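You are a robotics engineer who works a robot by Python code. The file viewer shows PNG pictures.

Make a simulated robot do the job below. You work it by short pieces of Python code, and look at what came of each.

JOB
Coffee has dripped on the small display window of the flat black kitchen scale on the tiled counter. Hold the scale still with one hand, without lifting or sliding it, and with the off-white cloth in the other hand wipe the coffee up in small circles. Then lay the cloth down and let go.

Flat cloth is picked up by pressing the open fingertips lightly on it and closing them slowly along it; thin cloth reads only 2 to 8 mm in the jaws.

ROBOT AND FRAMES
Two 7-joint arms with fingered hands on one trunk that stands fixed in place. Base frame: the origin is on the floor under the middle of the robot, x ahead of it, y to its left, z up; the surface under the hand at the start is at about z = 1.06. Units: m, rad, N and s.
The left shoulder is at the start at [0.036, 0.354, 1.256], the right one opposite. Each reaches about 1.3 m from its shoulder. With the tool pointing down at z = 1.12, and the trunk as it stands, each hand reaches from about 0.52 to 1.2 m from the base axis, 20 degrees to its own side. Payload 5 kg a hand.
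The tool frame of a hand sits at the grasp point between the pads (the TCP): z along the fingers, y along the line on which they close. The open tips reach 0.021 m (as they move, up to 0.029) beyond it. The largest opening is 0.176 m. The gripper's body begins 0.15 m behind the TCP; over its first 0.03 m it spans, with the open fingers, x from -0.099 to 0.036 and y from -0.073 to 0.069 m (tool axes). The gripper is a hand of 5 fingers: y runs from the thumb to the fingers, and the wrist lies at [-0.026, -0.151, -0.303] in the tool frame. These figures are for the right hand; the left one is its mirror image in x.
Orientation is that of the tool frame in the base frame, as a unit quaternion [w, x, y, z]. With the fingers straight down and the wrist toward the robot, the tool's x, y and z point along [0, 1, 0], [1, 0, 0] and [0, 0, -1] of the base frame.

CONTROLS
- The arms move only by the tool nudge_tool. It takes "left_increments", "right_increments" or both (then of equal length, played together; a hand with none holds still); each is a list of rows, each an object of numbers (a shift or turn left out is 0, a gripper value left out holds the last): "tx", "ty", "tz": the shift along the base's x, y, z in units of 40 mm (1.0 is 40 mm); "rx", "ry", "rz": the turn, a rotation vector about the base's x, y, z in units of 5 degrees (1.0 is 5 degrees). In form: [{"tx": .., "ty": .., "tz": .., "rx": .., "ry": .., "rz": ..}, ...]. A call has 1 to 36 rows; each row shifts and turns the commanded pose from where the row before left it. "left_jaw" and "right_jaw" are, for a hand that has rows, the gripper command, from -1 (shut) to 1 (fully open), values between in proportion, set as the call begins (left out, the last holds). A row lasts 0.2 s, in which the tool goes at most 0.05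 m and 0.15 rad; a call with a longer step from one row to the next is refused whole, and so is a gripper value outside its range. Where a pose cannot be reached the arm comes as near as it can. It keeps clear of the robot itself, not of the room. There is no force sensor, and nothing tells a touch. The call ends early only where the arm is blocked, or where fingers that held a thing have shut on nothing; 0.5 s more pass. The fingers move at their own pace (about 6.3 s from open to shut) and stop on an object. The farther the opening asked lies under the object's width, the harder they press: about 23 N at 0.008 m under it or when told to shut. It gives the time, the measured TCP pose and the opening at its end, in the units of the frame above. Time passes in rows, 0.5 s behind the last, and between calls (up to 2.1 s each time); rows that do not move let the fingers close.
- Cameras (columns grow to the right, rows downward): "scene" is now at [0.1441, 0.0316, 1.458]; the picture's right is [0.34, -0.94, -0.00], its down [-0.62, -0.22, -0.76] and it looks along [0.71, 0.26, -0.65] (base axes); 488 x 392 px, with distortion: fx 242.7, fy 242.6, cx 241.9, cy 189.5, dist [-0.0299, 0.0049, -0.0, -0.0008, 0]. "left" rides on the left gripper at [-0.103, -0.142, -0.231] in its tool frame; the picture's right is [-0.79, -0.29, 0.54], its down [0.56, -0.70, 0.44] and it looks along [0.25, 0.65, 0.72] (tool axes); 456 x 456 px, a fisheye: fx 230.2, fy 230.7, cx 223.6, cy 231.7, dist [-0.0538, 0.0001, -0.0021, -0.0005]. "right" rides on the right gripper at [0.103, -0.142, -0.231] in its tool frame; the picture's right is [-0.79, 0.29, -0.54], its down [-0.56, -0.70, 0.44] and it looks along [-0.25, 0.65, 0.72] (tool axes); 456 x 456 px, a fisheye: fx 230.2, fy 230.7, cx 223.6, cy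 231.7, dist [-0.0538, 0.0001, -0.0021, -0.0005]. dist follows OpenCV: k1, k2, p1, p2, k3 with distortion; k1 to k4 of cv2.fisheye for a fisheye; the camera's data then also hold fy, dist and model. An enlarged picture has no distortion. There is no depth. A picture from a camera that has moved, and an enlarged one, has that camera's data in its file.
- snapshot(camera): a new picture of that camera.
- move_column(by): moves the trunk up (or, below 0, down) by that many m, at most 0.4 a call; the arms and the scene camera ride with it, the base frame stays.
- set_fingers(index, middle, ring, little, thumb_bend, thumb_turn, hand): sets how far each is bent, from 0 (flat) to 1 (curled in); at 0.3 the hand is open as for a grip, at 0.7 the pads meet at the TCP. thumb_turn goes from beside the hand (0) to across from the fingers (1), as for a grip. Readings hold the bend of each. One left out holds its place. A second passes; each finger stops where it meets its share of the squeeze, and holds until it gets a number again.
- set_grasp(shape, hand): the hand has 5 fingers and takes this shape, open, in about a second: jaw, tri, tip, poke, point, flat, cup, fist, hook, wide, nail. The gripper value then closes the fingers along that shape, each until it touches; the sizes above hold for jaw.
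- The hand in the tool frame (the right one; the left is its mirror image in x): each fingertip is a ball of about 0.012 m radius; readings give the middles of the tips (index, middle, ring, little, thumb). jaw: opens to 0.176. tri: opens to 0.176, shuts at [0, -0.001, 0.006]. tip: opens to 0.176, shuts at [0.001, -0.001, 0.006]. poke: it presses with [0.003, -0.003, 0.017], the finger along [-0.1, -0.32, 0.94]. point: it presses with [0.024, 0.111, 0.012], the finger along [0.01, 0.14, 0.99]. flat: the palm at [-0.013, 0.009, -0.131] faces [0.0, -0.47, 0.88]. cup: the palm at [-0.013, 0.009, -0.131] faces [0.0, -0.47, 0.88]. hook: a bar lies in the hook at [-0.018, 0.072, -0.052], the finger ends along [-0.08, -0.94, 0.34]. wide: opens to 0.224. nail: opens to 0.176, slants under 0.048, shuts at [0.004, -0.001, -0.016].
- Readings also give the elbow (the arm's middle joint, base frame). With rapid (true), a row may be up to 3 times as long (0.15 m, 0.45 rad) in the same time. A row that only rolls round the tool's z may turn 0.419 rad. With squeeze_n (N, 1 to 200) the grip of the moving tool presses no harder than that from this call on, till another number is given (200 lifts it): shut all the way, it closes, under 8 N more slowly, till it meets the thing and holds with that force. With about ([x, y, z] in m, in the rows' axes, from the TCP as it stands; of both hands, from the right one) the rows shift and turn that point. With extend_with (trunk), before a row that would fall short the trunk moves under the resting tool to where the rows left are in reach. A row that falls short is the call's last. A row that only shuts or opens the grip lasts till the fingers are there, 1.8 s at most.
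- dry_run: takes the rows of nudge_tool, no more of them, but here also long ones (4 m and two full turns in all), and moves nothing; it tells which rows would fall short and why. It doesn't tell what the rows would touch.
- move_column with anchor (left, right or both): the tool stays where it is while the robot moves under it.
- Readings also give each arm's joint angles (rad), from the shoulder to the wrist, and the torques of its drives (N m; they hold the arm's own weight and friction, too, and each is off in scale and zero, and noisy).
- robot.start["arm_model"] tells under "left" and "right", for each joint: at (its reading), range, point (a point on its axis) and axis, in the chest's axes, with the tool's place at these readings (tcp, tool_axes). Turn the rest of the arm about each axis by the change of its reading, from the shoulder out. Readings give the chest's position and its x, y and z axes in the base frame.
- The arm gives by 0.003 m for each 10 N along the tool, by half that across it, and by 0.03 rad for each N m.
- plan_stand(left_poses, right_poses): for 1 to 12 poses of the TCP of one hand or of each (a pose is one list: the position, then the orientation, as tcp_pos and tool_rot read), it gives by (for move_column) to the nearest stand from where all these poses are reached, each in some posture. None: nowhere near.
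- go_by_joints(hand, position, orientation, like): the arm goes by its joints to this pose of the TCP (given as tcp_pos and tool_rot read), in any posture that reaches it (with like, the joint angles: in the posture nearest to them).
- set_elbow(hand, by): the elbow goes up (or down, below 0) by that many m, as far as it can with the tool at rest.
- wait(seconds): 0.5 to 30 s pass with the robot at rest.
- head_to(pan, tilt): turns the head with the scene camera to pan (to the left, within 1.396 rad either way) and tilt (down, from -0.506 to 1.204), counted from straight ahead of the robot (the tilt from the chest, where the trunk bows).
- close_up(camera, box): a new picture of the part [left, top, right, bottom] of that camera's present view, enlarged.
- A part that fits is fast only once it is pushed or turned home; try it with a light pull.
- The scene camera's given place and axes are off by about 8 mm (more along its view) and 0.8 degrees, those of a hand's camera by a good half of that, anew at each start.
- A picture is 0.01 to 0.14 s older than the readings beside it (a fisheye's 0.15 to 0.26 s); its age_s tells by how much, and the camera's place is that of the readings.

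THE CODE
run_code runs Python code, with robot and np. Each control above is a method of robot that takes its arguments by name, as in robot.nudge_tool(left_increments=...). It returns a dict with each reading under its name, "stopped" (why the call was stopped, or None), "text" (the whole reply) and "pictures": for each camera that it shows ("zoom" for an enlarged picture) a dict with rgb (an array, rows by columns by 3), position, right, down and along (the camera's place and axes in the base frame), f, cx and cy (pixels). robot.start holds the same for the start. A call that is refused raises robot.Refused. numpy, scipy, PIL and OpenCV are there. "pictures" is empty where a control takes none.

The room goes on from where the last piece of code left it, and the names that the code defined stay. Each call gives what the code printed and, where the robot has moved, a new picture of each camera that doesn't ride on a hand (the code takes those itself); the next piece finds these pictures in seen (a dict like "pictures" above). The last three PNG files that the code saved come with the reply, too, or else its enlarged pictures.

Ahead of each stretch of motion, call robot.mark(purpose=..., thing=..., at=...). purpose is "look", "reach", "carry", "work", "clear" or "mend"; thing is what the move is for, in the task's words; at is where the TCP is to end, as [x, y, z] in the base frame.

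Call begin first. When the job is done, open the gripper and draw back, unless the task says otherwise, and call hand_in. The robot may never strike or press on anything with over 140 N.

Request:
begin()

```text
The code runs in /workdir/runs/start0.
time_s: 0.0
left_tcp_pos: [0.6579, 0.475, 1.2959]
left_tool_rot: [-0.001, 0.707, 0.707, 0.0]
left_opening: 0.1755
left_shape: jaw
left_bend: [0.3, 0.3, 0.3, 0.3, 0.3, 0.97]
left_fingertips: [[-0.0108, 0.1003, 0.0056], [0.018, 0.0998, 0.0069], [0.0479, 0.1006, -0.0001], [0.0754, 0.0979, -0.0317], [-0.0002, -0.101, 0.0037]]
left_joint angles: [1.506, 0.965, -0.545, 1.983, 1.288, -2.026, 0.73]
left_joint torques: [49.71, 3.84, 21.57, -1.43, -3.1, 3.24, -0.18]
left_elbow: [0.3398, 0.7556, 1.2497]
right_tcp_pos: [0.8054, -0.1567, 1.3119]
right_tool_rot: [0.0, 0.708, 0.706, -0.001]
right_opening: 0.1756
right_shape: jaw
right_bend: [0.3, 0.3, 0.3, 0.3, 0.3, 0.97]
right_fingertips: [[0.0107, 0.0998, 0.0066], [-0.0189, 0.0998, 0.0068], [-0.0483, 0.1005, 0.0005], [-0.0751, 0.0979, -0.0324], [0.0002, -0.1004, 0.0045]]
right_joint angles: [1.922, 0.478, -1.192, 1.602, -1.901, 1.773, -2.114]
right_joint torques: [67.31, 0.01, 34.4, -2.82, -5.26, -2.69, -0.17]
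right_elbow: [0.4724, -0.5557, 1.3988]
trunk travel left (down, up): [-0.415, 0.386]
chest position: [0.0341, 0.0009, 1.2569]
chest axes: [[0.997, -0.0004, -0.0771], [0.0004, 1.0, -0.0001], [0.0771, 0.0001, 0.997]]
head pan, tilt: [0.346, 0.698]
at 0 s; pictures: scene
```

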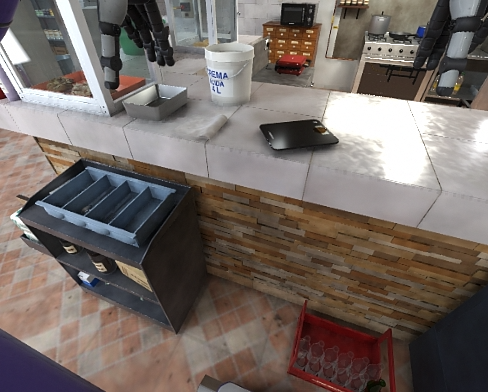

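```python
from PIL import Image
import json
print(robot.start.keys())
p=robot.start['pictures']['scene']
print({k:v for k,v in p.items() if k!='rgb'})
def save(p,name,scale=1):
    im=Image.fromarray(np.asarray(p['rgb']).astype(np.uint8))
    if scale!=1: im=im.resize((int(im.width*scale),int(im.height*scale)),Image.LANCZOS)
    im.save(name)
z1=robot.close_up(camera='scene',box=[250,95,350,175]); 
print(z1['text']); print({k:v for k,v in z1['pictures']['zoom'].items() if k!='rgb'}, z1['pictures']['zoom']['rgb'].shape)
save(z1['pictures']['zoom'],'z1.png')
z2=robot.close_up(camera='scene',box=[110,60,260,180]); save(z2['pictures']['zoom'],'z2.png')
save(p,'s.png',2)
print(robot.start['arm_model'])
```

```text
dict_keys(['stopped', 'text', 'time_s', 'left_tcp_pos', 'left_tool_rot', 'left_opening', 'left_shape', 'left_bend', 'left_fingertips', 'left_joint angles', 'left_joint torques', 'left_elbow', 'right_tcp_pos', 'right_tool_rot', 'right_opening', 'right_shape', 'right_bend', 'right_fingertips', 'right_joint angles', 'right_joint torques', 'right_elbow', 'trunk travel left (down, up)', 'chest position', 'chest axes', 'head pan, tilt', 'pictures', 'arm_model'])
{'position': array([0.1441, 0.0316, 1.458 ]), 'right': array([ 0.3379, -0.9412, -0.0048]), 'down': array([-0.6155, -0.2171, -0.7576]), 'along': array([ 0.712 ,  0.259 , -0.6527]), 'f': 242.7, 'cx': 241.9, 'cy': 189.5, 'fy': 242.6, 'dist': array([-0.0299,  0.0049, -0.    , -0.0008,  0.    ]), 'model': 'radial', 'age_s': 0.035}
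4.82 times; it has an f, cx and cy of its own
{'position': array([0.1441, 0.0316, 1.458 ]), 'right': array([ 0.3379, -0.9412, -0.0048]), 'down': array([-0.6155, -0.2171, -0.7576]), 'along': array([ 0.712 ,  0.259 , -0.6527]), 'f': 1169.9, 'cx': -39.1, 'cy': 461.2, 'age_s': 0.035} (392, 488, 3)
{'left': {'at': [1.50587, 0.96534, -0.54542, 1.98304, 1.28893, -2.02545, 0.72885], 'range': [[-1.15192, 2.96706], [-0.40143, 2.56563], [-2.56563, 2.56563], [0.03491, 2.51327], [-2.86234, 2.86234], [-2.00713, 2.00713], [-3.00197, 3.00197]], 'point': [[0.0018, 0.2683, -0.0005], [0.0018, 0.354, -0.0005], [0.0869, 0.4772, -0.0048], [0.3028, 0.7536, 0.0158], [0.3586, 0.6885, 0.1412], [0.4219, 0.5005, 0.3838], [0.4589, 0.5006, 0.343]], 'axis': [[0.0, -1.0, -0.0001], [0.0505, -0.0001, 0.9987], [-0.5685, -0.8222, 0.0287], [0.6759, -0.4866, -0.5536], [-0.202, 0.6, -0.7741], [-0.4928, -0.7453, -0.4491], [-0.6716, -0.0023, 0.7409]], 'slides': [False, False, False, False, False, False, False], 'tcp': [0.5995, 0.4751, 0.0959], 'tool_axes': [[-0.0009, 1.0, 0.0023], [0.9959, 0.0007, 0.0905], [0.0905, 0.0024, -0.9959]]}, 'right': {'at': [1.92196, 0.47839, -1.19171, 1.60308, -1.90031, 1.77325, -2.11359], 'range': [[-1.15192, 2.96706], [-0.40143, 2.56563], [-2.56563, 2.56563], [0.03491, 2.51327], [-2.86234, 2.86234], [-2.00713, 2.00713], [-3.00197, 3.00197]], 'point': [[0.0018, -0.2685, -0.0005], [0.0018, -0.3542, -0.0005], [0.126, -0.4232, 0.047], [0.4255, -0.5538, 0.1762], [0.4917, -0.446, 0.2604], [0.567, -0.1831, 0.4133], [0.6039, -0.1832, 0.3726]], 'axis': [[0.0, -1.0, -0.0001], [0.3575, 0.0001, -0.9339], [0.8291, -0.4604, 0.3173], [-0.4912, -0.3286, 0.8067], [0.2403, 0.8391, 0.4881], [-0.6332, 0.5166, -0.5763], [0.6724, -0.0016, -0.7402]], 'slides': [False, False, False, False, False, False, False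], 'tcp': [0.7448, -0.1573, 0.1257], 'tool_axes': [[0.0011, 1.0, -0.0011], [0.9958, -0.001, 0.0915], [0.0915, -0.0012, -0.9958]]}}
at 0 s; pictures: z1.png, z2.png, s.png
```

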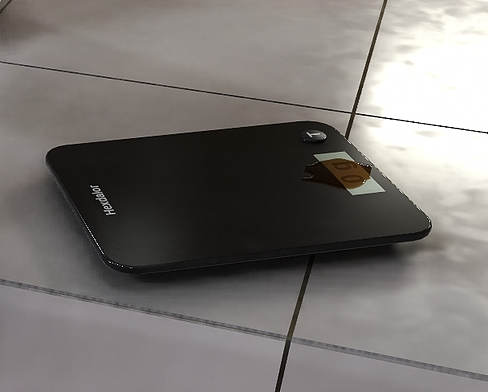

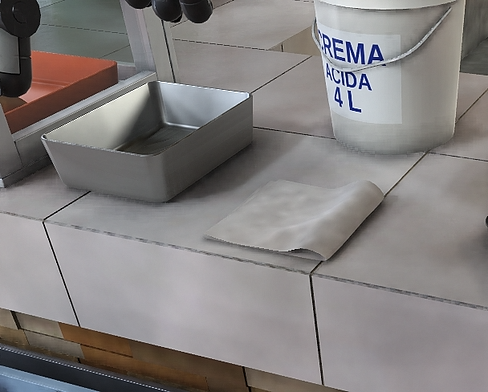

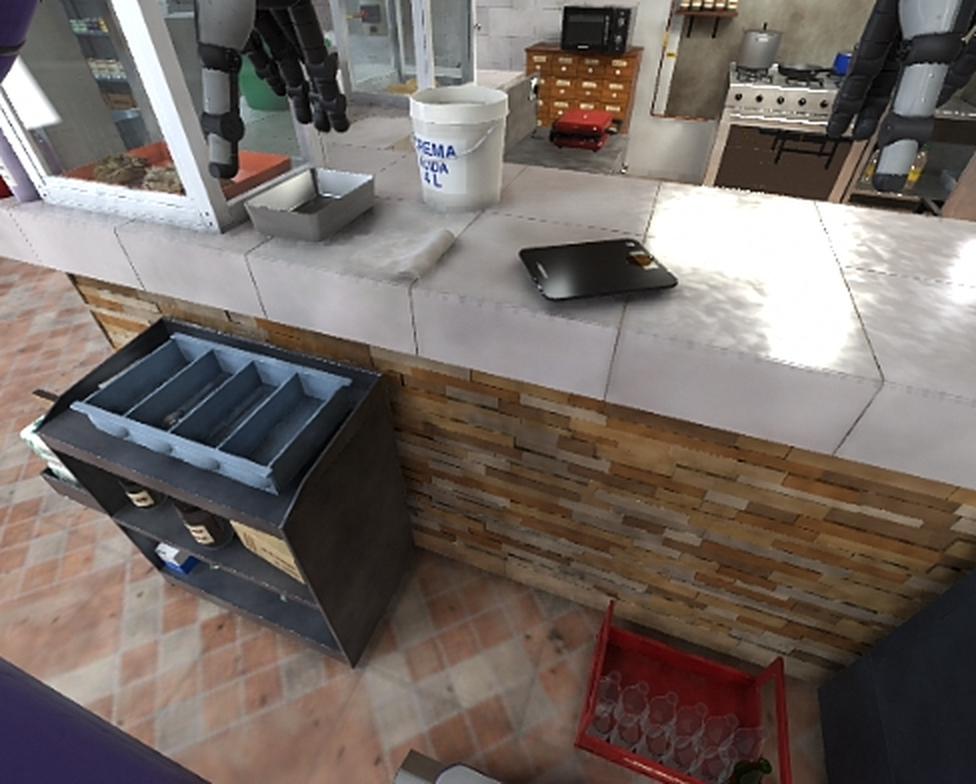

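```python
L0=robot.snapshot(camera='left')['pictures']['left']; R0=robot.snapshot(camera='right')['pictures']['right']
save(L0,'l.png',2); save(R0,'r.png',2)
for q in (L0,R0): print({k:v for k,v in q.items() if k!='rgb'})
z3=robot.close_up(camera='scene',box=[165,100,235,156])['pictures']['zoom']; save(z3,'z3.png',2)
```

```text
{'position': array([0.5178, 0.3715, 1.5278]), 'right': array([-0.287 , -0.7897, -0.5422]), 'down': array([-0.7033,  0.558 , -0.4404]), 'along': array([ 0.6503,  0.2549, -0.7155]), 'f': 230.2, 'cx': 223.6, 'cy': 231.7, 'fy': 230.7, 'dist': array([-0.0538,  0.0001, -0.0021, -0.0005]), 'model': 'fisheye', 'age_s': 0.237}
{'position': array([ 0.6637, -0.0531,  1.5447]), 'right': array([ 0.2854, -0.7908,  0.5415]), 'down': array([-0.7043, -0.5562, -0.4411]), 'along': array([ 0.65  , -0.2554, -0.7157]), 'f': 230.2, 'cx': 223.6, 'cy': 231.7, 'fy': 230.7, 'dist': array([-0.0538,  0.0001, -0.0021, -0.0005]), 'model': 'fisheye', 'age_s': 0.25}
at 0 s; pictures: l.png, r.png, z3.png
```

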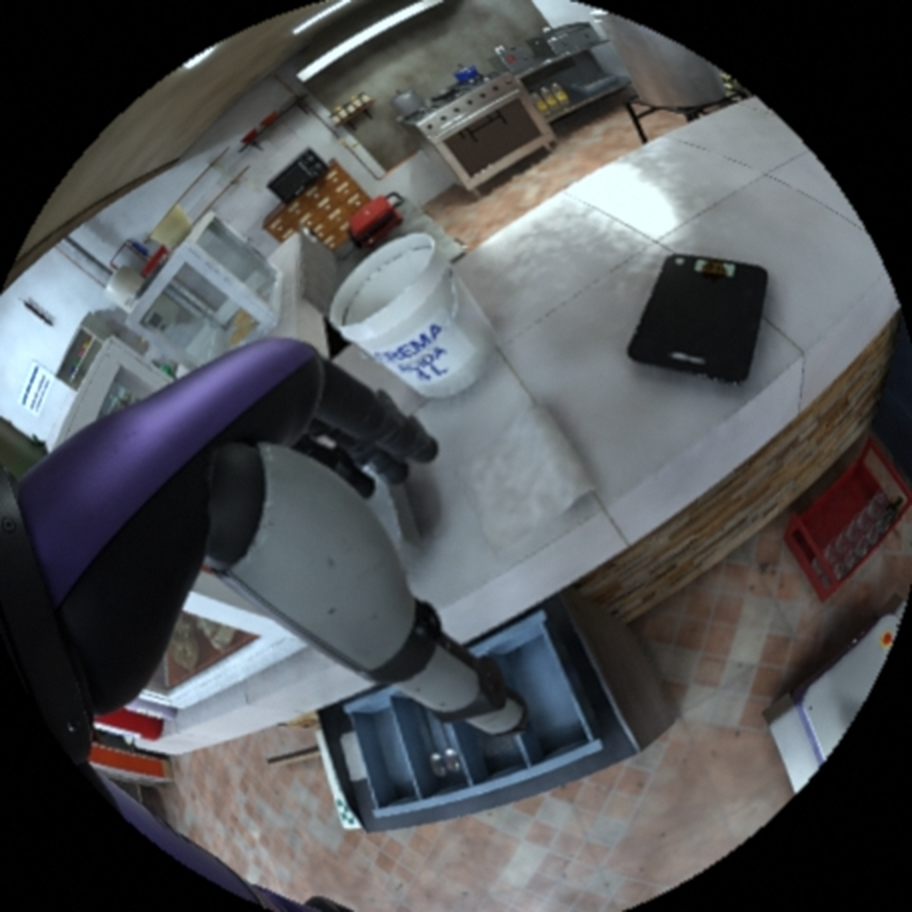

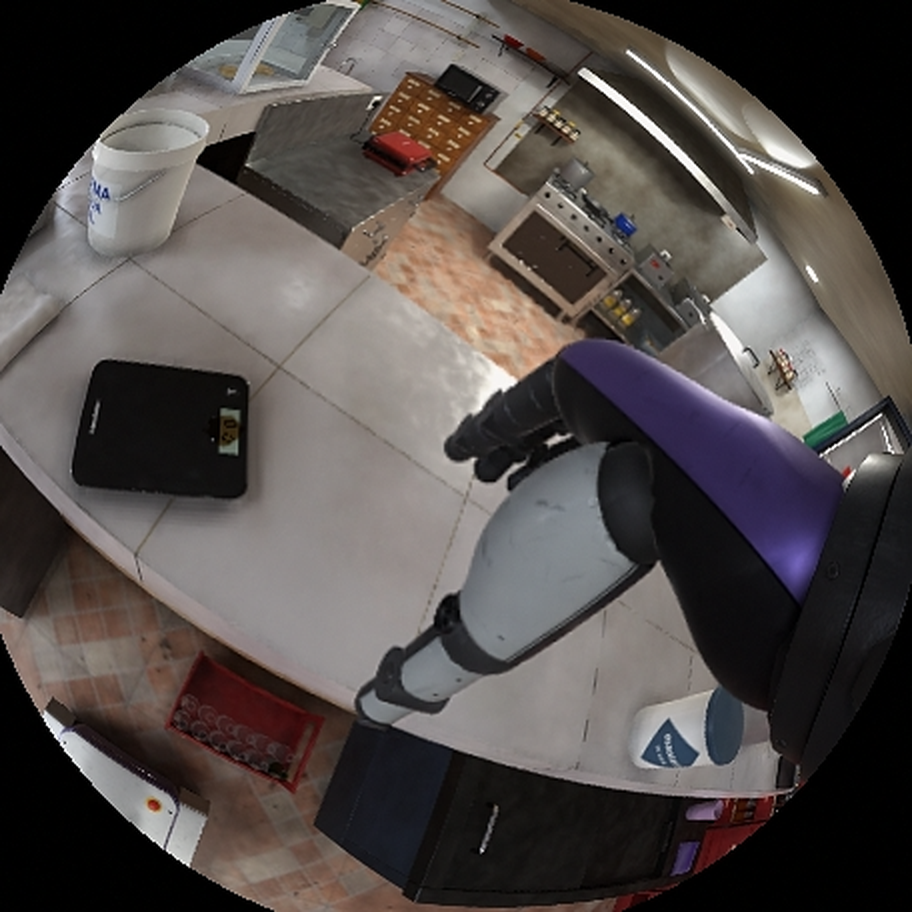

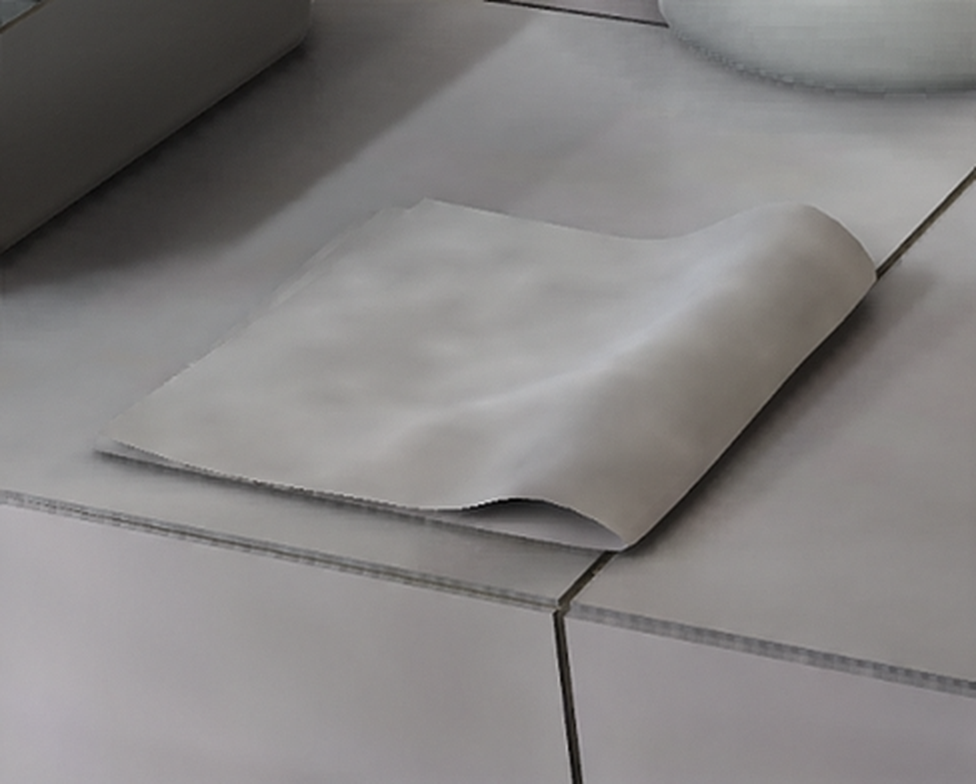

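```python
zr=robot.close_up(camera='right',box=[25,165,140,280])['pictures']['zoom']; save(zr,'zr.png',2)
zl=robot.close_up(camera='left',box=[300,110,410,220])['pictures']['zoom']; save(zl,'zl.png',2)
zc=robot.close_up(camera='left',box=[195,170,325,300])['pictures']['zoom']; save(zc,'zc.png',2)
for q in (zr,zl,zc): print({k:v for k,v in q.items() if k!='rgb'})
```

```text
{'position': array([ 0.6637, -0.0531,  1.5447]), 'right': array([ 0.2854, -0.7908,  0.5415]), 'down': array([-0.7043, -0.5562, -0.4411]), 'along': array([ 0.65  , -0.2554, -0.7157]), 'f': 470.7, 'cx': 636.2, 'cy': 259.6, 'age_s': 0.25}
{'position': array([0.5178, 0.3715, 1.5278]), 'right': array([-0.287 , -0.7897, -0.5422]), 'down': array([-0.7033,  0.558 , -0.4404]), 'along': array([ 0.6503,  0.2549, -0.7155]), 'f': 437.8, 'cx': -152.1, 'cy': 437.5, 'age_s': 0.237}
{'position': array([0.5178, 0.3715, 1.5278]), 'right': array([-0.287 , -0.7897, -0.5422]), 'down': array([-0.7033,  0.558 , -0.4404]), 'along': array([ 0.6503,  0.2549, -0.7155]), 'f': 720.2, 'cx': 95.7, 'cy': 215.5, 'age_s': 0.237}
at 0 s; pictures: zr.png, zl.png, zc.png
```

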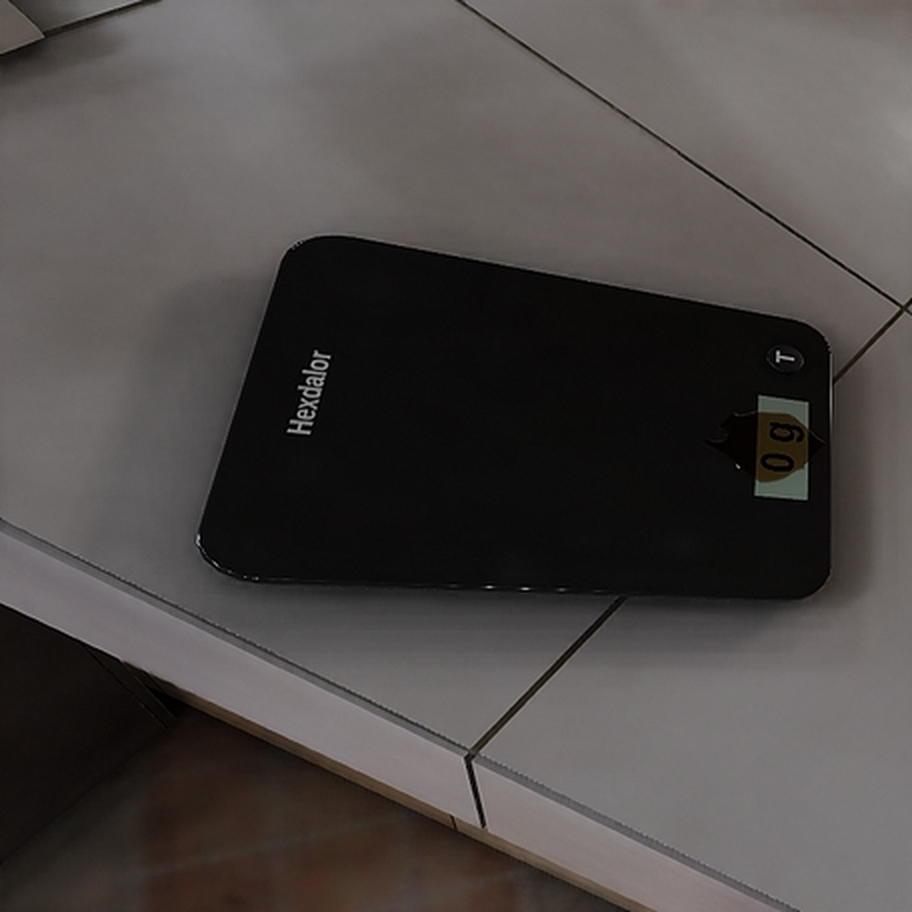

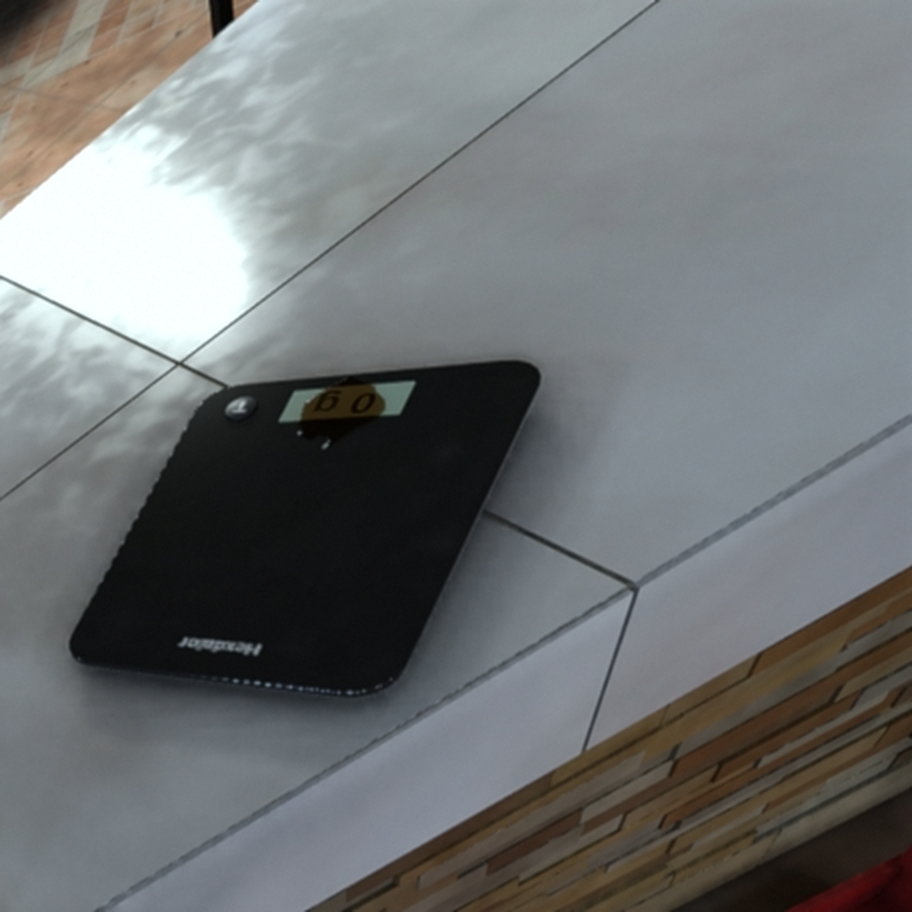

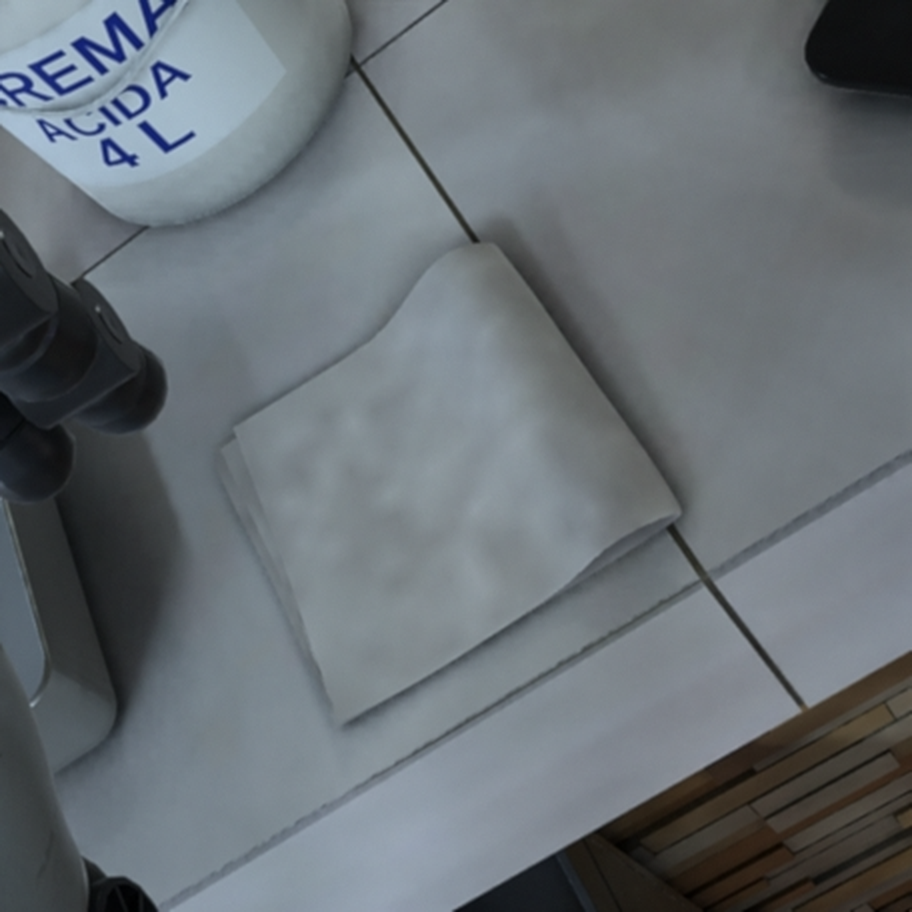

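```python
import cv2
from scipy.spatial.transform import Rotation as Rot
Z1=z1['pictures']['zoom']; Z2=z2['pictures']['zoom']
def ray(p,u,v,s=1):
    u=(u+0.5)/s-0.5; v=(v+0.5)/s-0.5
    fx=p['f']; fy=p.get('fy',fx)
    K=np.array([[fx,0,p['cx']],[0,fy,p['cy']],[0,0,1.]])
    if p.get('model')=='fisheye':
        x,y=cv2.fisheye.undistortPoints(np.array([[[u,v]]],float),K,np.array(p['dist'],float))[0,0]
    elif p.get('model')=='radial':
        x,y=cv2.undistortPoints(np.array([[[u,v]]],float),K,np.array(p['dist'],float))[0,0]
    else: x=(u-p['cx'])/fx; y=(v-p['cy'])/fy
    d=x*np.array(p['right'])+y*np.array(p['down'])+np.array(p['along'])
    return np.array(p['position'],float),d/np.linalg.norm(d)
def tri(rs):
    A=np.zeros((3,3));b=np.zeros(3)
    for o,d in rs:
        M=np.eye(3)-np.outer(d,d);A+=M;b+=M@o
    X=np.linalg.solve(A,b)
    return X,[np.linalg.norm((np.eye(3)-np.outer(d,d))@(X-o)) for o,d in rs]
def onz(r,z):
    o,d=r; return o+d*(z-o[2])/d[2]
np.set_printoptions(precision=4,suppress=True)
pts={'d_in_T':((758,395),(279,422),(314,154)),'d_out_T':((808,403),(293,391),(345,152)),'d_out':((808,500),(415,380),(385,191)),'d_in':((754,496),(401,414),(353,195)),
'T':((785,358),(239,406),(314,134)),'cross':((904,308),(181,362),(354,114)),'edge':((470,757),(636,588),(289,342)),'H':((300,433),(260,649),(110,214))}
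for k,(a,b,c) in pts.items():
    rs=[ray(zr,*a,2),ray(zl,*b,2),ray(Z1,*c)]
    X,e=tri(rs); X2,e2=tri(rs[:2]); print(k,X,np.array(e),X2,np.array(e2))
cp={'near_right':((680,514),(625,548)),'near_left':((342,724),(103,440)),'far_left':((235,427),(428,200)),'edge':((706,578),(560,608)),'far_right_tile':((476,241),(876,279))}
for k,(a,b) in cp.items():
    X,e=tri([ray(zc,*a,2),ray(z3,*b,2)]); print(k,X,np.array(e),onz(ray(zc,*a,2),1.06),onz(ray(z3,*b,2),1.06))
```

```text
d_in_T [0.9567 0.067  1.0755] [0.0051 0.0056 0.0092] [0.9563 0.0718 1.0734] [0.0021 0.0021]
d_out_T [0.9709 0.0467 1.0742] [0.0058 0.0057 0.0093] [0.97   0.0518 1.0731] [0.0029 0.0029]
d_out [0.9205 0.014  1.0744] [0.0052 0.0048 0.0082] [0.9193 0.0187 1.0742] [0.0024 0.0024]
d_in [0.906  0.0341 1.075 ] [0.005  0.0048 0.0084] [0.905  0.0389 1.0743] [0.0019 0.0019]
T [0.9853 0.0708 1.0775] [0.0056 0.006  0.0093] [0.9848 0.0757 1.0755] [0.0031 0.0031]
cross [1.0794 0.0484 1.0562] [0.0062 0.0058 0.0106] [1.0782 0.054  1.0552] [0.0024 0.0024]
edge [0.7527 0.0495 1.0536] [0.004  0.0028 0.0059] [0.7517 0.0532 1.0552] [0.0011 0.0011]
H [0.8254 0.1787 1.0762] [0.0025 0.0036 0.0049] [0.8252 0.1814 1.074 ] [0.0015 0.0015]
near_right [0.7798 0.3786 1.0604] [0.0036 0.0036] [0.7773 0.3812 1.06  ] [0.7844 0.3773 1.06  ]
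near_left [0.7772 0.5213 1.066 ] [0.0048 0.0048] [0.7771 0.5268 1.06  ] [0.7909 0.5257 1.06  ]
far_left [0.9306 0.5131 1.0652] [0.0058 0.0058] [0.9302 0.5185 1.06  ] [0.9478 0.5172 1.06  ]
edge [0.7555 0.3839 1.0567] [0.0032 0.0032] [0.7514 0.3861 1.06  ] [0.7537 0.3793 1.06  ]
far_right_tile [0.9486 0.384  1.0532] [0.0046 0.0046] [0.9382 0.387  1.06  ] [0.9417 0.3767 1.06  ]
at 0 s; pictures: none, as the robot has not moved
```

```python
from PIL import ImageDraw
def proj(p,X):
    X=np.atleast_2d(X)-np.array(p['position'])
    c=np.stack([X@np.array(p['right']),X@np.array(p['down']),X@np.array(p['along'])],1)
    fx=p['f']; fy=p.get('fy',fx)
    x=c[:,0]/c[:,2]; y=c[:,1]/c[:,2]
    if p.get('model')=='fisheye':
        r=np.hypot(c[:,0],c[:,1]); th=np.arctan2(r,c[:,2]); k=p['dist']
        td=th*(1+k[0]*th**2+k[1]*th**4+k[2]*th**6+k[3]*th**8); x=td*c[:,0]/np.maximum(r,1e-9); y=td*c[:,1]/np.maximum(r,1e-9)
    elif p.get('model')=='radial':
        k=p['dist']; r2=x*x+y*y; g=1+k[0]*r2+k[1]*r2**2+k[4]*r2**3
        x,y=x*g+2*k[2]*x*y+k[3]*(r2+2*x*x), y*g+k[2]*(r2+2*y*y)+2*k[3]*x*y
    return np.stack([fx*x+p['cx'],fy*y+p['cy']],1)
def topdown(p,z,x0,x1,y0,y1,res=0.0004,name=None,gamma=1.0,grid=0.02,marks=()):
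    xs=np.arange(x1,x0,-res); ys=np.arange(y1,y0,-res)
    XX,YY=np.meshgrid(xs,ys,indexing='ij')
    uv=proj(p,np.stack([XX.ravel(),YY.ravel(),np.full(XX.size,z)],1)).astype(np.float32)
    im=cv2.remap(np.asarray(p['rgb']).astype(np.uint8),uv[:,0].reshape(XX.shape),uv[:,1].reshape(XX.shape),cv2.INTER_CUBIC)
    im=(255*(im/255.)**gamma).astype(np.uint8)
    I=Image.fromarray(im); d=ImageDraw.Draw(I)
    gx=np.arange(np.ceil(x0/grid)*grid,x1,grid); gy=np.arange(np.ceil(y0/grid)*grid,y1,grid)
    for x in gx:
        d.text((0,(x1-x)/res-5),'%.2f'%x,fill=(255,255,0))
        for y in gy:
            u,v=(y1-y)/res,(x1-x)/res; d.ellipse([u-1,v-1,u+1,v+1],fill=(0,255,255))
    for y in gy: d.text(((y1-y)/res-10,0),'%.2f'%y,fill=(255,255,0))
    for m in marks:
        u,v=(y1-m[1])/res,(x1-m[0])/res; r=m[2]/res; d.ellipse([u-r,v-r,u+r,v+r],outline=(255,0,0))
    if name: I.save(name)
    return im
topdown(zr,1.075,0.72,1.08,-0.06,0.30,name='t1.png',gamma=0.6)
topdown(L0,1.058,0.65,1.25,0.2,0.8,res=0.0007,name='t2.png',grid=0.05)
zs=robot.close_up(camera='scene',box=[300,113,340,145])['pictures']['zoom']; save(zs,'zs.png',2)
```

```text
at 0 s; pictures: t1.png, t2.png, zs.png
```

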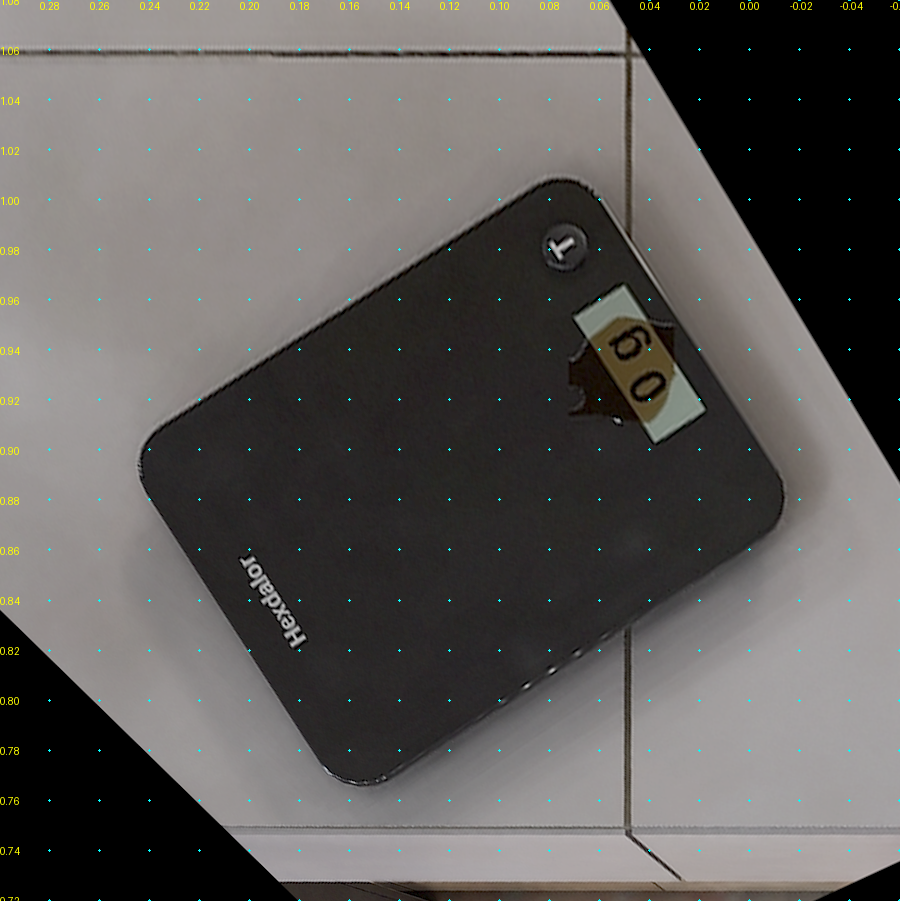

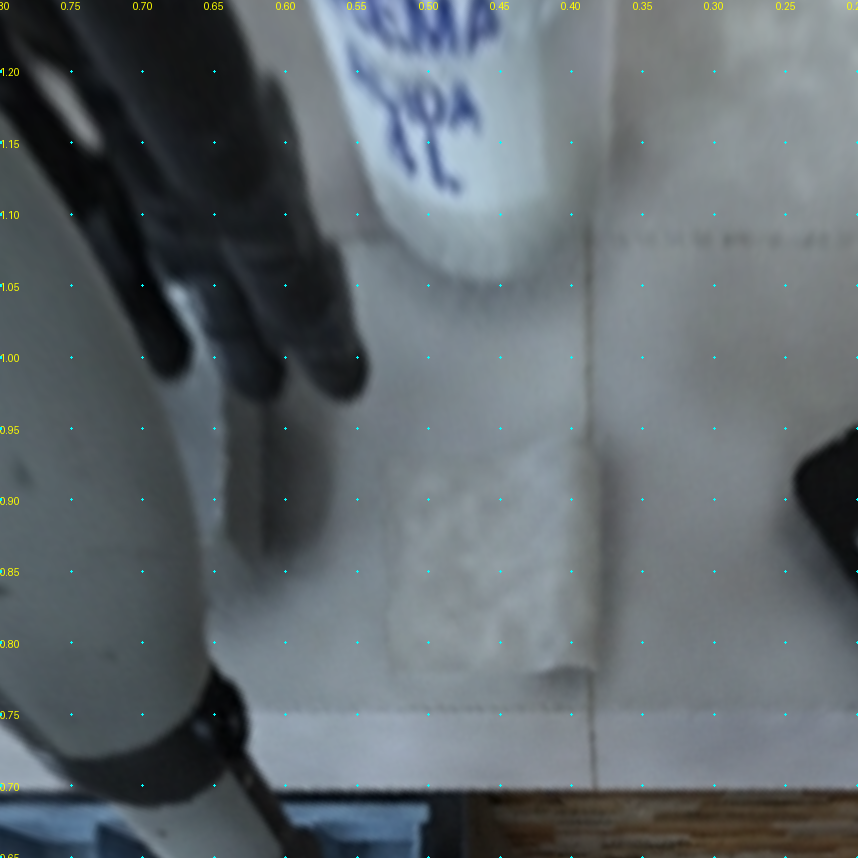

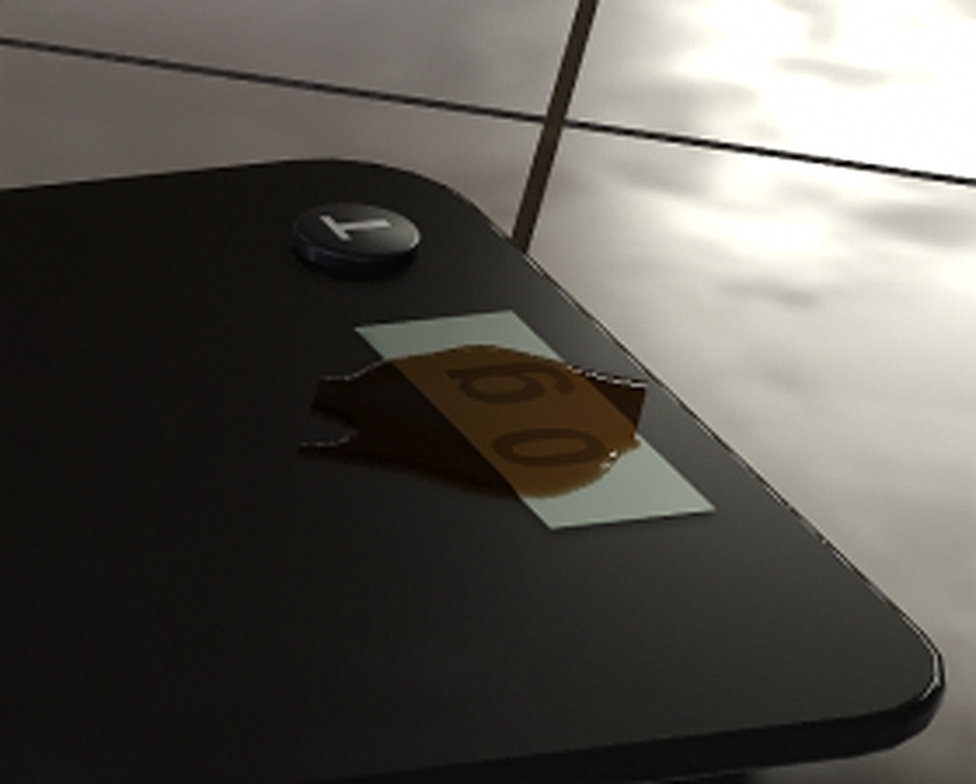

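```python
from scipy.spatial.transform import Slerp
R0m=np.array([[0,1,0],[1,0,0],[0,0,-1.]]).T
def Rtool(psi=0,tilt=0,roll=0):
    # psi: heading; tilt>0 raises the fingers (wrist lower)
    return Rot.from_euler('z',psi,degrees=True)*Rot.from_euler('y',-tilt,degrees=True)*Rot.from_euler('x',roll,degrees=True)*Rot.from_matrix(R0m)
def q2R(q): return Rot.from_quat([q[1],q[2],q[3],q[0]])
def R2q(R): q=R.as_quat(); return [q[3],q[0],q[1],q[2]]
def rows_from(poses,start):
    p0,Ra=start; out=[]
    for p,R in poses:
        d=(np.array(p)-p0)/0.04; r=np.degrees((R*Ra.inv()).as_rotvec())/5
        out.append(dict(tx=float(d[0]),ty=float(d[1]),tz=float(d[2]),rx=float(r[0]),ry=float(r[1]),rz=float(r[2]))); p0=np.array(p);Ra=R
    return out
def ease(t): return t*t*(3-2*t)
def line(a,b,n,off=np.zeros(3),zpow=1.0,e=ease):
    (p0,Ra),(p1,Rb)=a,b; sl=Slerp([0,1],Rot.concatenate([Ra,Rb]))
    f0=p0+Ra.apply(off); f1=p1+Rb.apply(off); out=[]
    for i in range(1,n+1):
        s=e(i/n); R=sl(s); f=f0+(f1-f0)*s; f[2]=f0[2]+(f1[2]-f0[2])*s**zpow
        out.append((f-R.apply(off),R))
    return out
st=robot.start
cmd={h:(np.array(st[h+'_tcp_pos']),q2R(st[h+'_tool_rot'])) for h in ('left','right')}
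tipoff=np.array([-0.02,0.186,-0.034])
for psi,tilt in ((33,15),(33,5),(20,15)):
    Rr=Rtool(psi,tilt); pr=np.array([0.825,0.125,1.088])-Rr.apply(tipoff)
    rr=rows_from(line(cmd['right'],(pr,Rr),14,tipoff,1.6),cmd['right'])
    print(psi,tilt,pr,'wrist',pr+Rr.apply([-0.026,-0.151,-0.303]),'cam',pr+Rr.apply([0.103,-0.142,-0.231]))
    print(robot.dry_run(right_increments=rr)['text'])
for psi in (0,15,-60,-90):
    ps=[(np.array([0.853,0.44,1.14]),Rtool()),(np.array([0.853,0.44,1.075]),Rtool()),(np.array([0.853,0.44,1.25]),Rtool()),(np.array([0.93,0.05,1.2]),Rtool(psi)),(np.array([0.93,0.05,1.09]),Rtool(psi)),(np.array([0.95,0.02,1.09]),Rtool(psi))]
    d=robot.dry_run(left_increments=rows_from(ps,cmd['left'])); print(psi,d['text'])
print(d.keys())
```

```text
33 15 [0.6708 0.0487 1.007 ] wrist [ 0.4969 -0.0952  1.2606] cam [0.4495 0.0278 1.1934]
every row is in reach
right fingertips at the last pose, as now bent (base frame): [[0.745, 0.111, 1.029], [0.762, 0.086, 1.028], [0.777, 0.061, 1.035], [0.782, 0.032, 1.065], [0.588, -0.005, 0.978]]
33 5 [0.6612 0.0425 1.0379] wrist [ 0.527  -0.0756  1.3266] cam [0.4696 0.0408 1.2557]
every row is in reach
right fingertips at the last pose, as now bent (base frame): [[0.737, 0.105, 1.043], [0.754, 0.08, 1.042], [0.77, 0.056, 1.049], [0.78, 0.03, 1.08], [0.575, -0.013, 1.027]]
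20 15 [0.6576 0.0854 1.007 ] wrist [ 0.4557 -0.0158  1.2606] cam [0.4373 0.1148 1.1934]
every row is in reach
right fingertips at the last pose, as now bent (base frame): [[0.744, 0.129, 1.029], [0.755, 0.101, 1.028], [0.764, 0.073, 1.035], [0.763, 0.044, 1.065], [0.565, 0.051, 0.978]]
0 every row is in reach
left fingertips at the last pose, as now bent (base frame): [[1.048, 0.009, 1.085], [1.048, 0.039, 1.084], [1.049, 0.068, 1.091], [1.046, 0.095, 1.123], [0.847, 0.02, 1.087]]
15 every row is in reach
left fingertips at the last pose, as now bent (base frame): [[1.048, 0.036, 1.085], [1.04, 0.065, 1.084], [1.033, 0.093, 1.091], [1.024, 0.118, 1.123], [0.851, -0.006, 1.087]]
-60 every row is in reach
left fingertips at the last pose, as now bent (base frame): [[0.989, -0.072, 1.085], [1.015, -0.057, 1.084], [1.041, -0.043, 1.091], [1.062, -0.027, 1.123], [0.898, 0.108, 1.087]]
-90 left hand would fall short: row 6 (row 6: the arm is stretched; short by 0.003 m and 0.0 rad; no clear posture reaches the last pose from here; it does with the tool turned by [0.0, -0.262, 0.0] rad about the base axes; with extend_with the robot looks for a place from which the rows are in reach)
left fingertips at the last pose, as now bent (base frame): [[0.938, -0.08, 1.085], [0.968, -0.08, 1.084], [0.996, -0.081, 1.091], [1.023, -0.078, 1.123], [0.948, 0.121, 1.087]]
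dict_keys(['stopped', 'text', 'left hand would fall short', 'left fingertips at the last pose, as now bent (base frame)', 'pictures'])
at 0 s; pictures: scene
```

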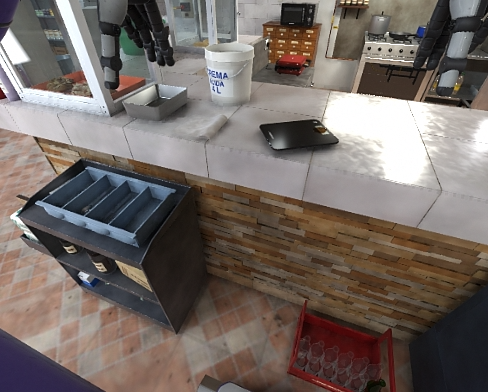

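```python
from scipy.optimize import least_squares
from scipy.ndimage import gaussian_filter1d, median_filter
def rect(p,z,xs,ys):
    XX,YY=np.meshgrid(xs,ys,indexing='ij')
    uv=proj(p,np.stack([XX.ravel(),YY.ravel(),np.full(XX.size,z)],1)).astype(np.float32)
    return cv2.remap(np.asarray(p['rgb']).astype(np.uint8),uv[:,0].reshape(XX.shape),uv[:,1].reshape(XX.shape),cv2.INTER_CUBIC)
def zoom_at(cam,full,X,half=38):
    u,v=proj(full,X)[0]; H,W=full['rgb'].shape[:2]
    hv=half*H/W
    b=[int(max(0,u-half)),int(max(0,v-hv)),int(min(W,u+half)),int(min(H,v+hv))]
    return robot.close_up(camera=cam,box=b)['pictures']['zoom']
def find_cross(p,X,w=0.03,res=0.00025):
    xs=np.arange(X[0]+w,X[0]-w,-res); ys=np.arange(X[1]+w,X[1]-w,-res)
    im=rect(p,X[2],xs,ys); g=im.astype(float).mean(2)
    def pk(a):
        a=gaussian_filter1d(a-median_filter(a,61),4); return np.argmin(a[20:-20])+20
    i=pk(np.median(g,1)); j=pk(np.median(g,0))
    im=im.copy(); cv2.circle(im,(int(j),int(i)),4,(255,0,0),1)
    return np.array([xs[i],ys[j],X[2]]),im
S0=robot.start['pictures']['scene']
feats={'c1':[1.079,0.051,1.056],'c2':[1.081,0.385,1.056],'c0':[1.078,-0.283,1.056],'e1':[0.752,0.051,1.056],'e2':[0.753,0.384,1.056],'e0':[0.751,-0.283,1.056],'disp':[0.937,0.044,1.075],'logo':[0.84,0.19,1.075]}
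ZZ={}; rowsim=[]
for cam,full in (('scene',S0),('left',L0),('right',R0)):
    r=[]
    for k,X in feats.items():
        try:
            p=zoom_at(cam,full,np.array(X),25); ZZ[cam,k]=p
            w=0.045;res=0.0003
            im=rect(p,X[2],X[0]+w-res*np.arange(300),X[1]+w-res*np.arange(300))
        except Exception as e:
            print(cam,k,e); im=np.zeros((300,300,3),np.uint8)
        r.append(im)
    rowsim.append(r)
Image.fromarray(np.vstack([np.hstack(r[:3]) for r in rowsim])).save('a.png')
Image.fromarray(np.vstack([np.hstack(r[3:6]) for r in rowsim])).save('b.png')
Image.fromarray(np.vstack([np.hstack(r[6:]) for r in rowsim])).save('c.png')
```

```text
at 0 s; pictures: a.png, b.png, c.png
```

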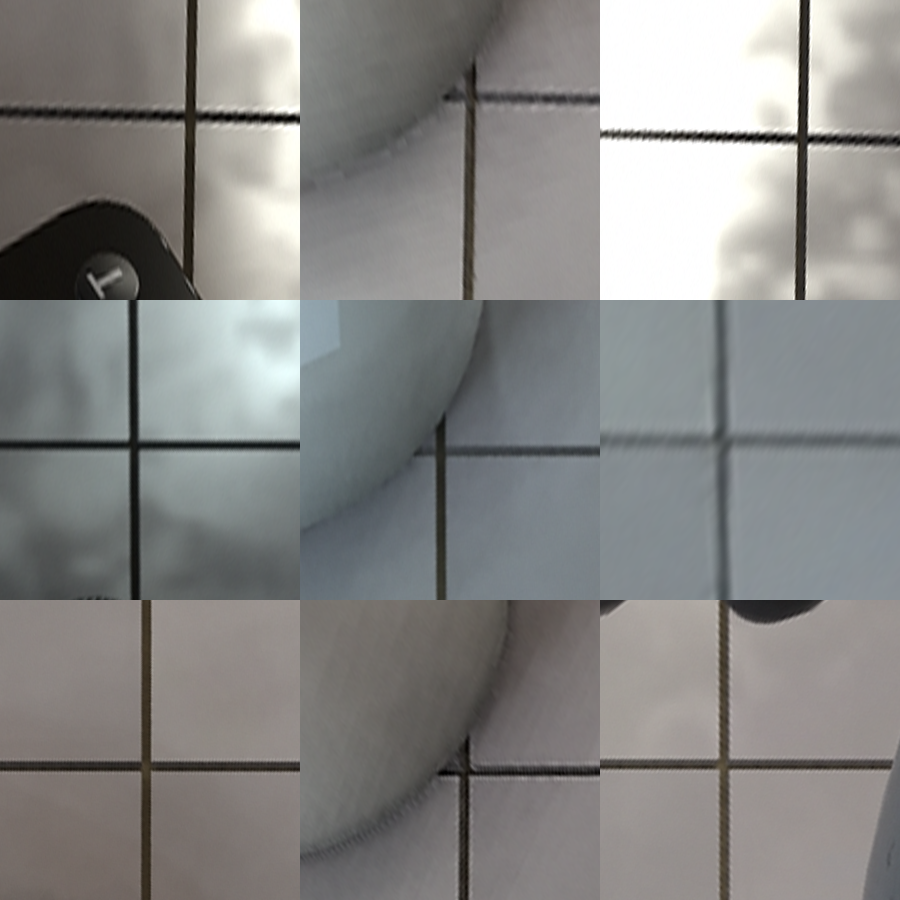

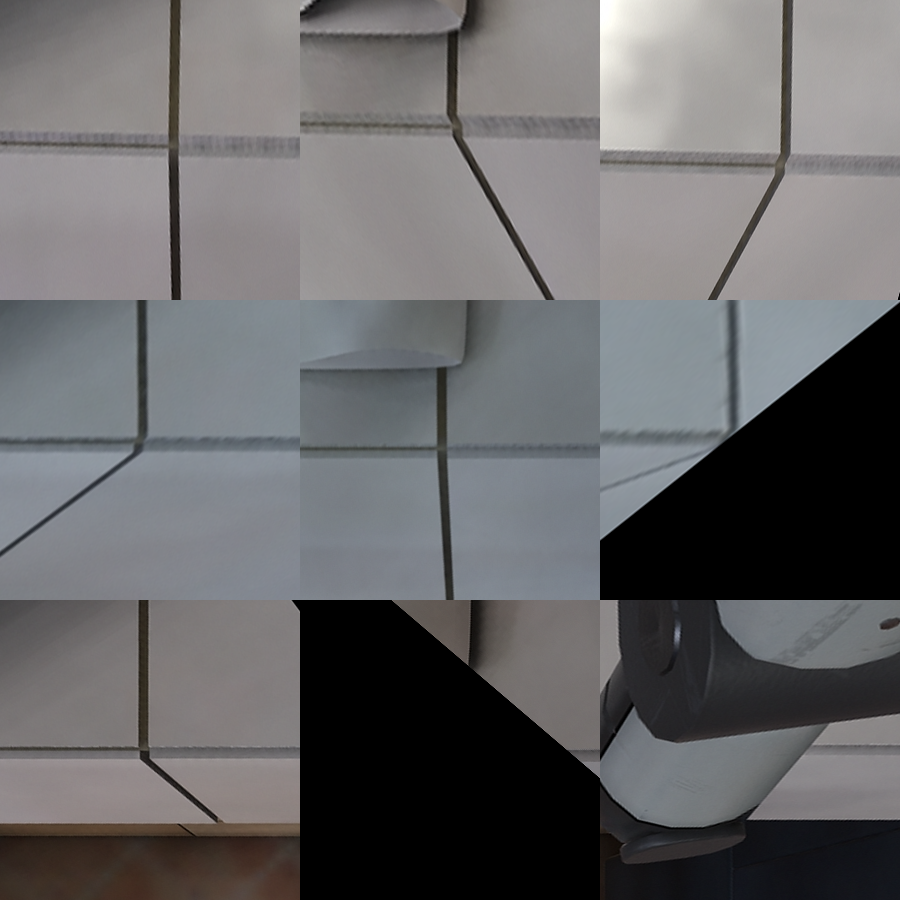

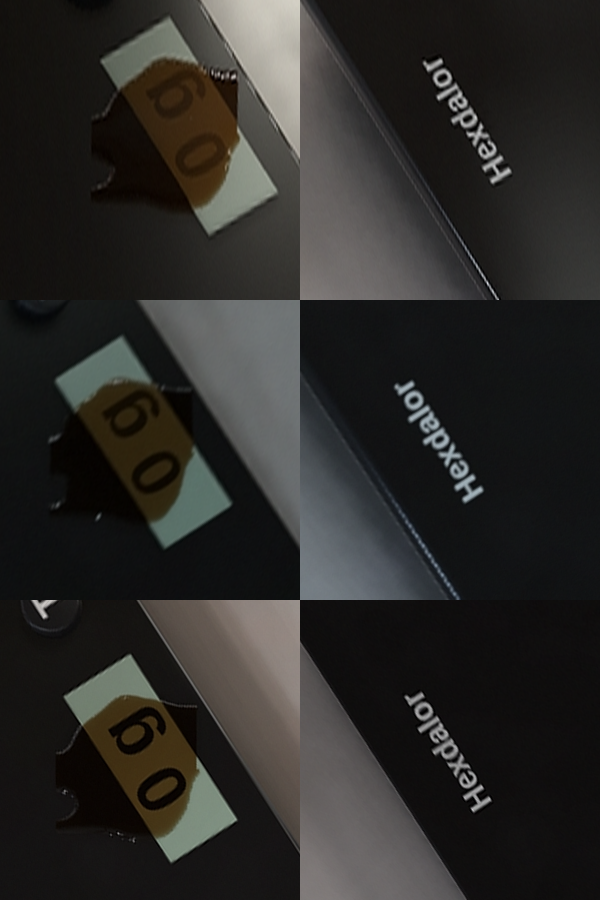

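```python
obs=[]  # (cam, pose dict, name, direction in camera axes)
def axes(p): return np.stack([p['right'],p['down'],p['along']],1)
def add_obs(cam,p,name,Xapp):
    d=axes(p).T@(np.array(Xapp)-p['position']); obs.append((cam,{k:np.array(p[k]) for k in('position','right','down','along')},name,d/np.linalg.norm(d)))
def app(X,u,v,w=0.045,res=0.0003): return [X[0]+w-res*(v%300),X[1]+w-res*(u%300),X[2]]
M={'scene':{'c1':('c1',190,116),'c2':('c2',471,97),'c0':('c0',803,138),'e1':('e1',174,135),'e2':('e2',452,115),'e0':('e0',785,153),'dA':('disp',100,59),'dB':('disp',168,15),'dC':('disp',279,195),'dD':('disp',211,237),'lg':('logo',467,121)},
'left':{'c1':('c1',134,445),'c2':('c2',441,451),'c0':('c0',722,440),'e1':('e1',142,437),'e2':('e2',442,445),'e0':('e0',733,431),'dA':('disp',54,380),'dB':('disp',123,335),'dC':('disp',233,504),'dD':('disp',164,549),'lg':('logo',439,441)},
'right':{'c1':('c1',146,766),'c2':('c2',464,771),'c0':('c0',724,764),'e1':('e1',144,748),'dA':('disp',63,696),'dB':('disp',131,653),'dC':('disp',238,820),'dD':('disp',171,863),'lg':('logo',448,752)}}
for cam,full in (('scene',S0),('left',L0),('right',R0)):
    for n,(k,u,v) in M[cam].items(): add_obs(cam,full,n,app(feats[k],u,v))
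cams=['scene','left','right']
def BA():
    names=sorted({o[2] for o in obs})
    x0=[0.]*18+[1.056,1.075]
    for n in names:
        o=[o for o in obs if o[2]==n][-1]; x0+=list(onz((o[1]['position'],axes(o[1])@o[3]),1.056 if n[0] in 'ce' else 1.075)[:2])
    def P(x,n):
        i=20+2*names.index(n); return np.array([x[i],x[i+1],x[18] if n[0] in 'ce' else x[19]])
    def f(x):
        r=[]
        for cam,p,n,d in obs:
            i=6*cams.index(cam); A=axes(p); pos=p['position']+A@x[i:i+3]; A2=A@Rot.from_rotvec(x[i+3:i+6]).as_matrix()
            e=A2.T@(P(x,n)-pos); r+=list((e/np.linalg.norm(e)-d)/0.0008)
        for i,s in enumerate((1,0.55,0.55)):
            r+=list(x[6*i:6*i+3]/(s*np.array([0.005,0.005,0.008])))+list(x[6*i+3:6*i+6]/(s*np.radians(0.55)))
        return np.array(r)
    s=least_squares(f,np.array(x0)); sd=np.sqrt(np.diag(np.linalg.inv(s.jac.T@s.jac)))
    global CAL,PT
    CAL={c:s.x[6*i:6*i+6] for i,c in enumerate(cams)}; PT={n:P(s.x,n) for n in names}
    print('cost',s.cost,'z',s.x[18:20],'sd',sd[18:22]); print(CAL); print(PT)
BA()
def fix(p,cam):
    q=dict(p); A=axes(p); c=CAL[cam]; q['position']=p['position']+A@c[:3]; A2=A@Rot.from_rotvec(c[3:]).as_matrix()
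    q['right'],q['down'],q['along']=A2.T; return q
for k,(a,b) in cp.items():
    X,e=tri([ray(fix(zc,'left'),*a,2),ray(fix(z3,'scene'),*b,2)]); print(k,X,np.array(e))
topdown(fix(zc,'left'),1.06,0.72,1.08,0.28,0.64,name='t1.png')
topdown(fix(zr,'right'),PT['dA'][2],0.72,1.08,-0.06,0.30,name='t2.png',gamma=0.6);
```

```text
cost 6.336726375384586 z [1.0559 1.0745] sd [0.0048 0.0046 0.0064 0.0049]
{'scene': array([ 0.0016, -0.0012,  0.0119, -0.0022, -0.0098, -0.011 ]), 'left': array([0.    , 0.0018, 0.0011, 0.0042, 0.0028, 0.0022]), 'right': array([ 0.0017,  0.0001, -0.0032,  0.0035,  0.002 ,  0.0013])}
{'c0': array([ 1.0784, -0.2779,  1.0559]), 'c1': array([1.0789, 0.0532, 1.0559]), 'c2': array([1.0797, 0.3853, 1.0559]), 'dA': array([0.9565, 0.0711, 1.0745]), 'dB': array([0.9697, 0.0506, 1.0745]), 'dC': array([0.9188, 0.0179, 1.0745]), 'dD': array([0.9057, 0.0381, 1.0745]), 'e0': array([ 0.7535, -0.2785,  1.0559]), 'e1': array([0.7538, 0.0532, 1.0559]), 'e2': array([0.7541, 0.3856, 1.0559]), 'lg': array([0.8414, 0.1925, 1.0745])}
near_right [0.777  0.3807 1.0588] [0.0004 0.0004]
near_left [0.7776 0.5249 1.0601] [0.0007 0.0007]
far_left [0.9282 0.516  1.0617] [0.0001 0.0001]
edge [0.7531 0.3858 1.0547] [0.0005 0.0005]
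far_right_tile [0.9415 0.3862 1.0541] [0.0011 0.0011]
at 0 s; pictures: t1.png, t2.png
```

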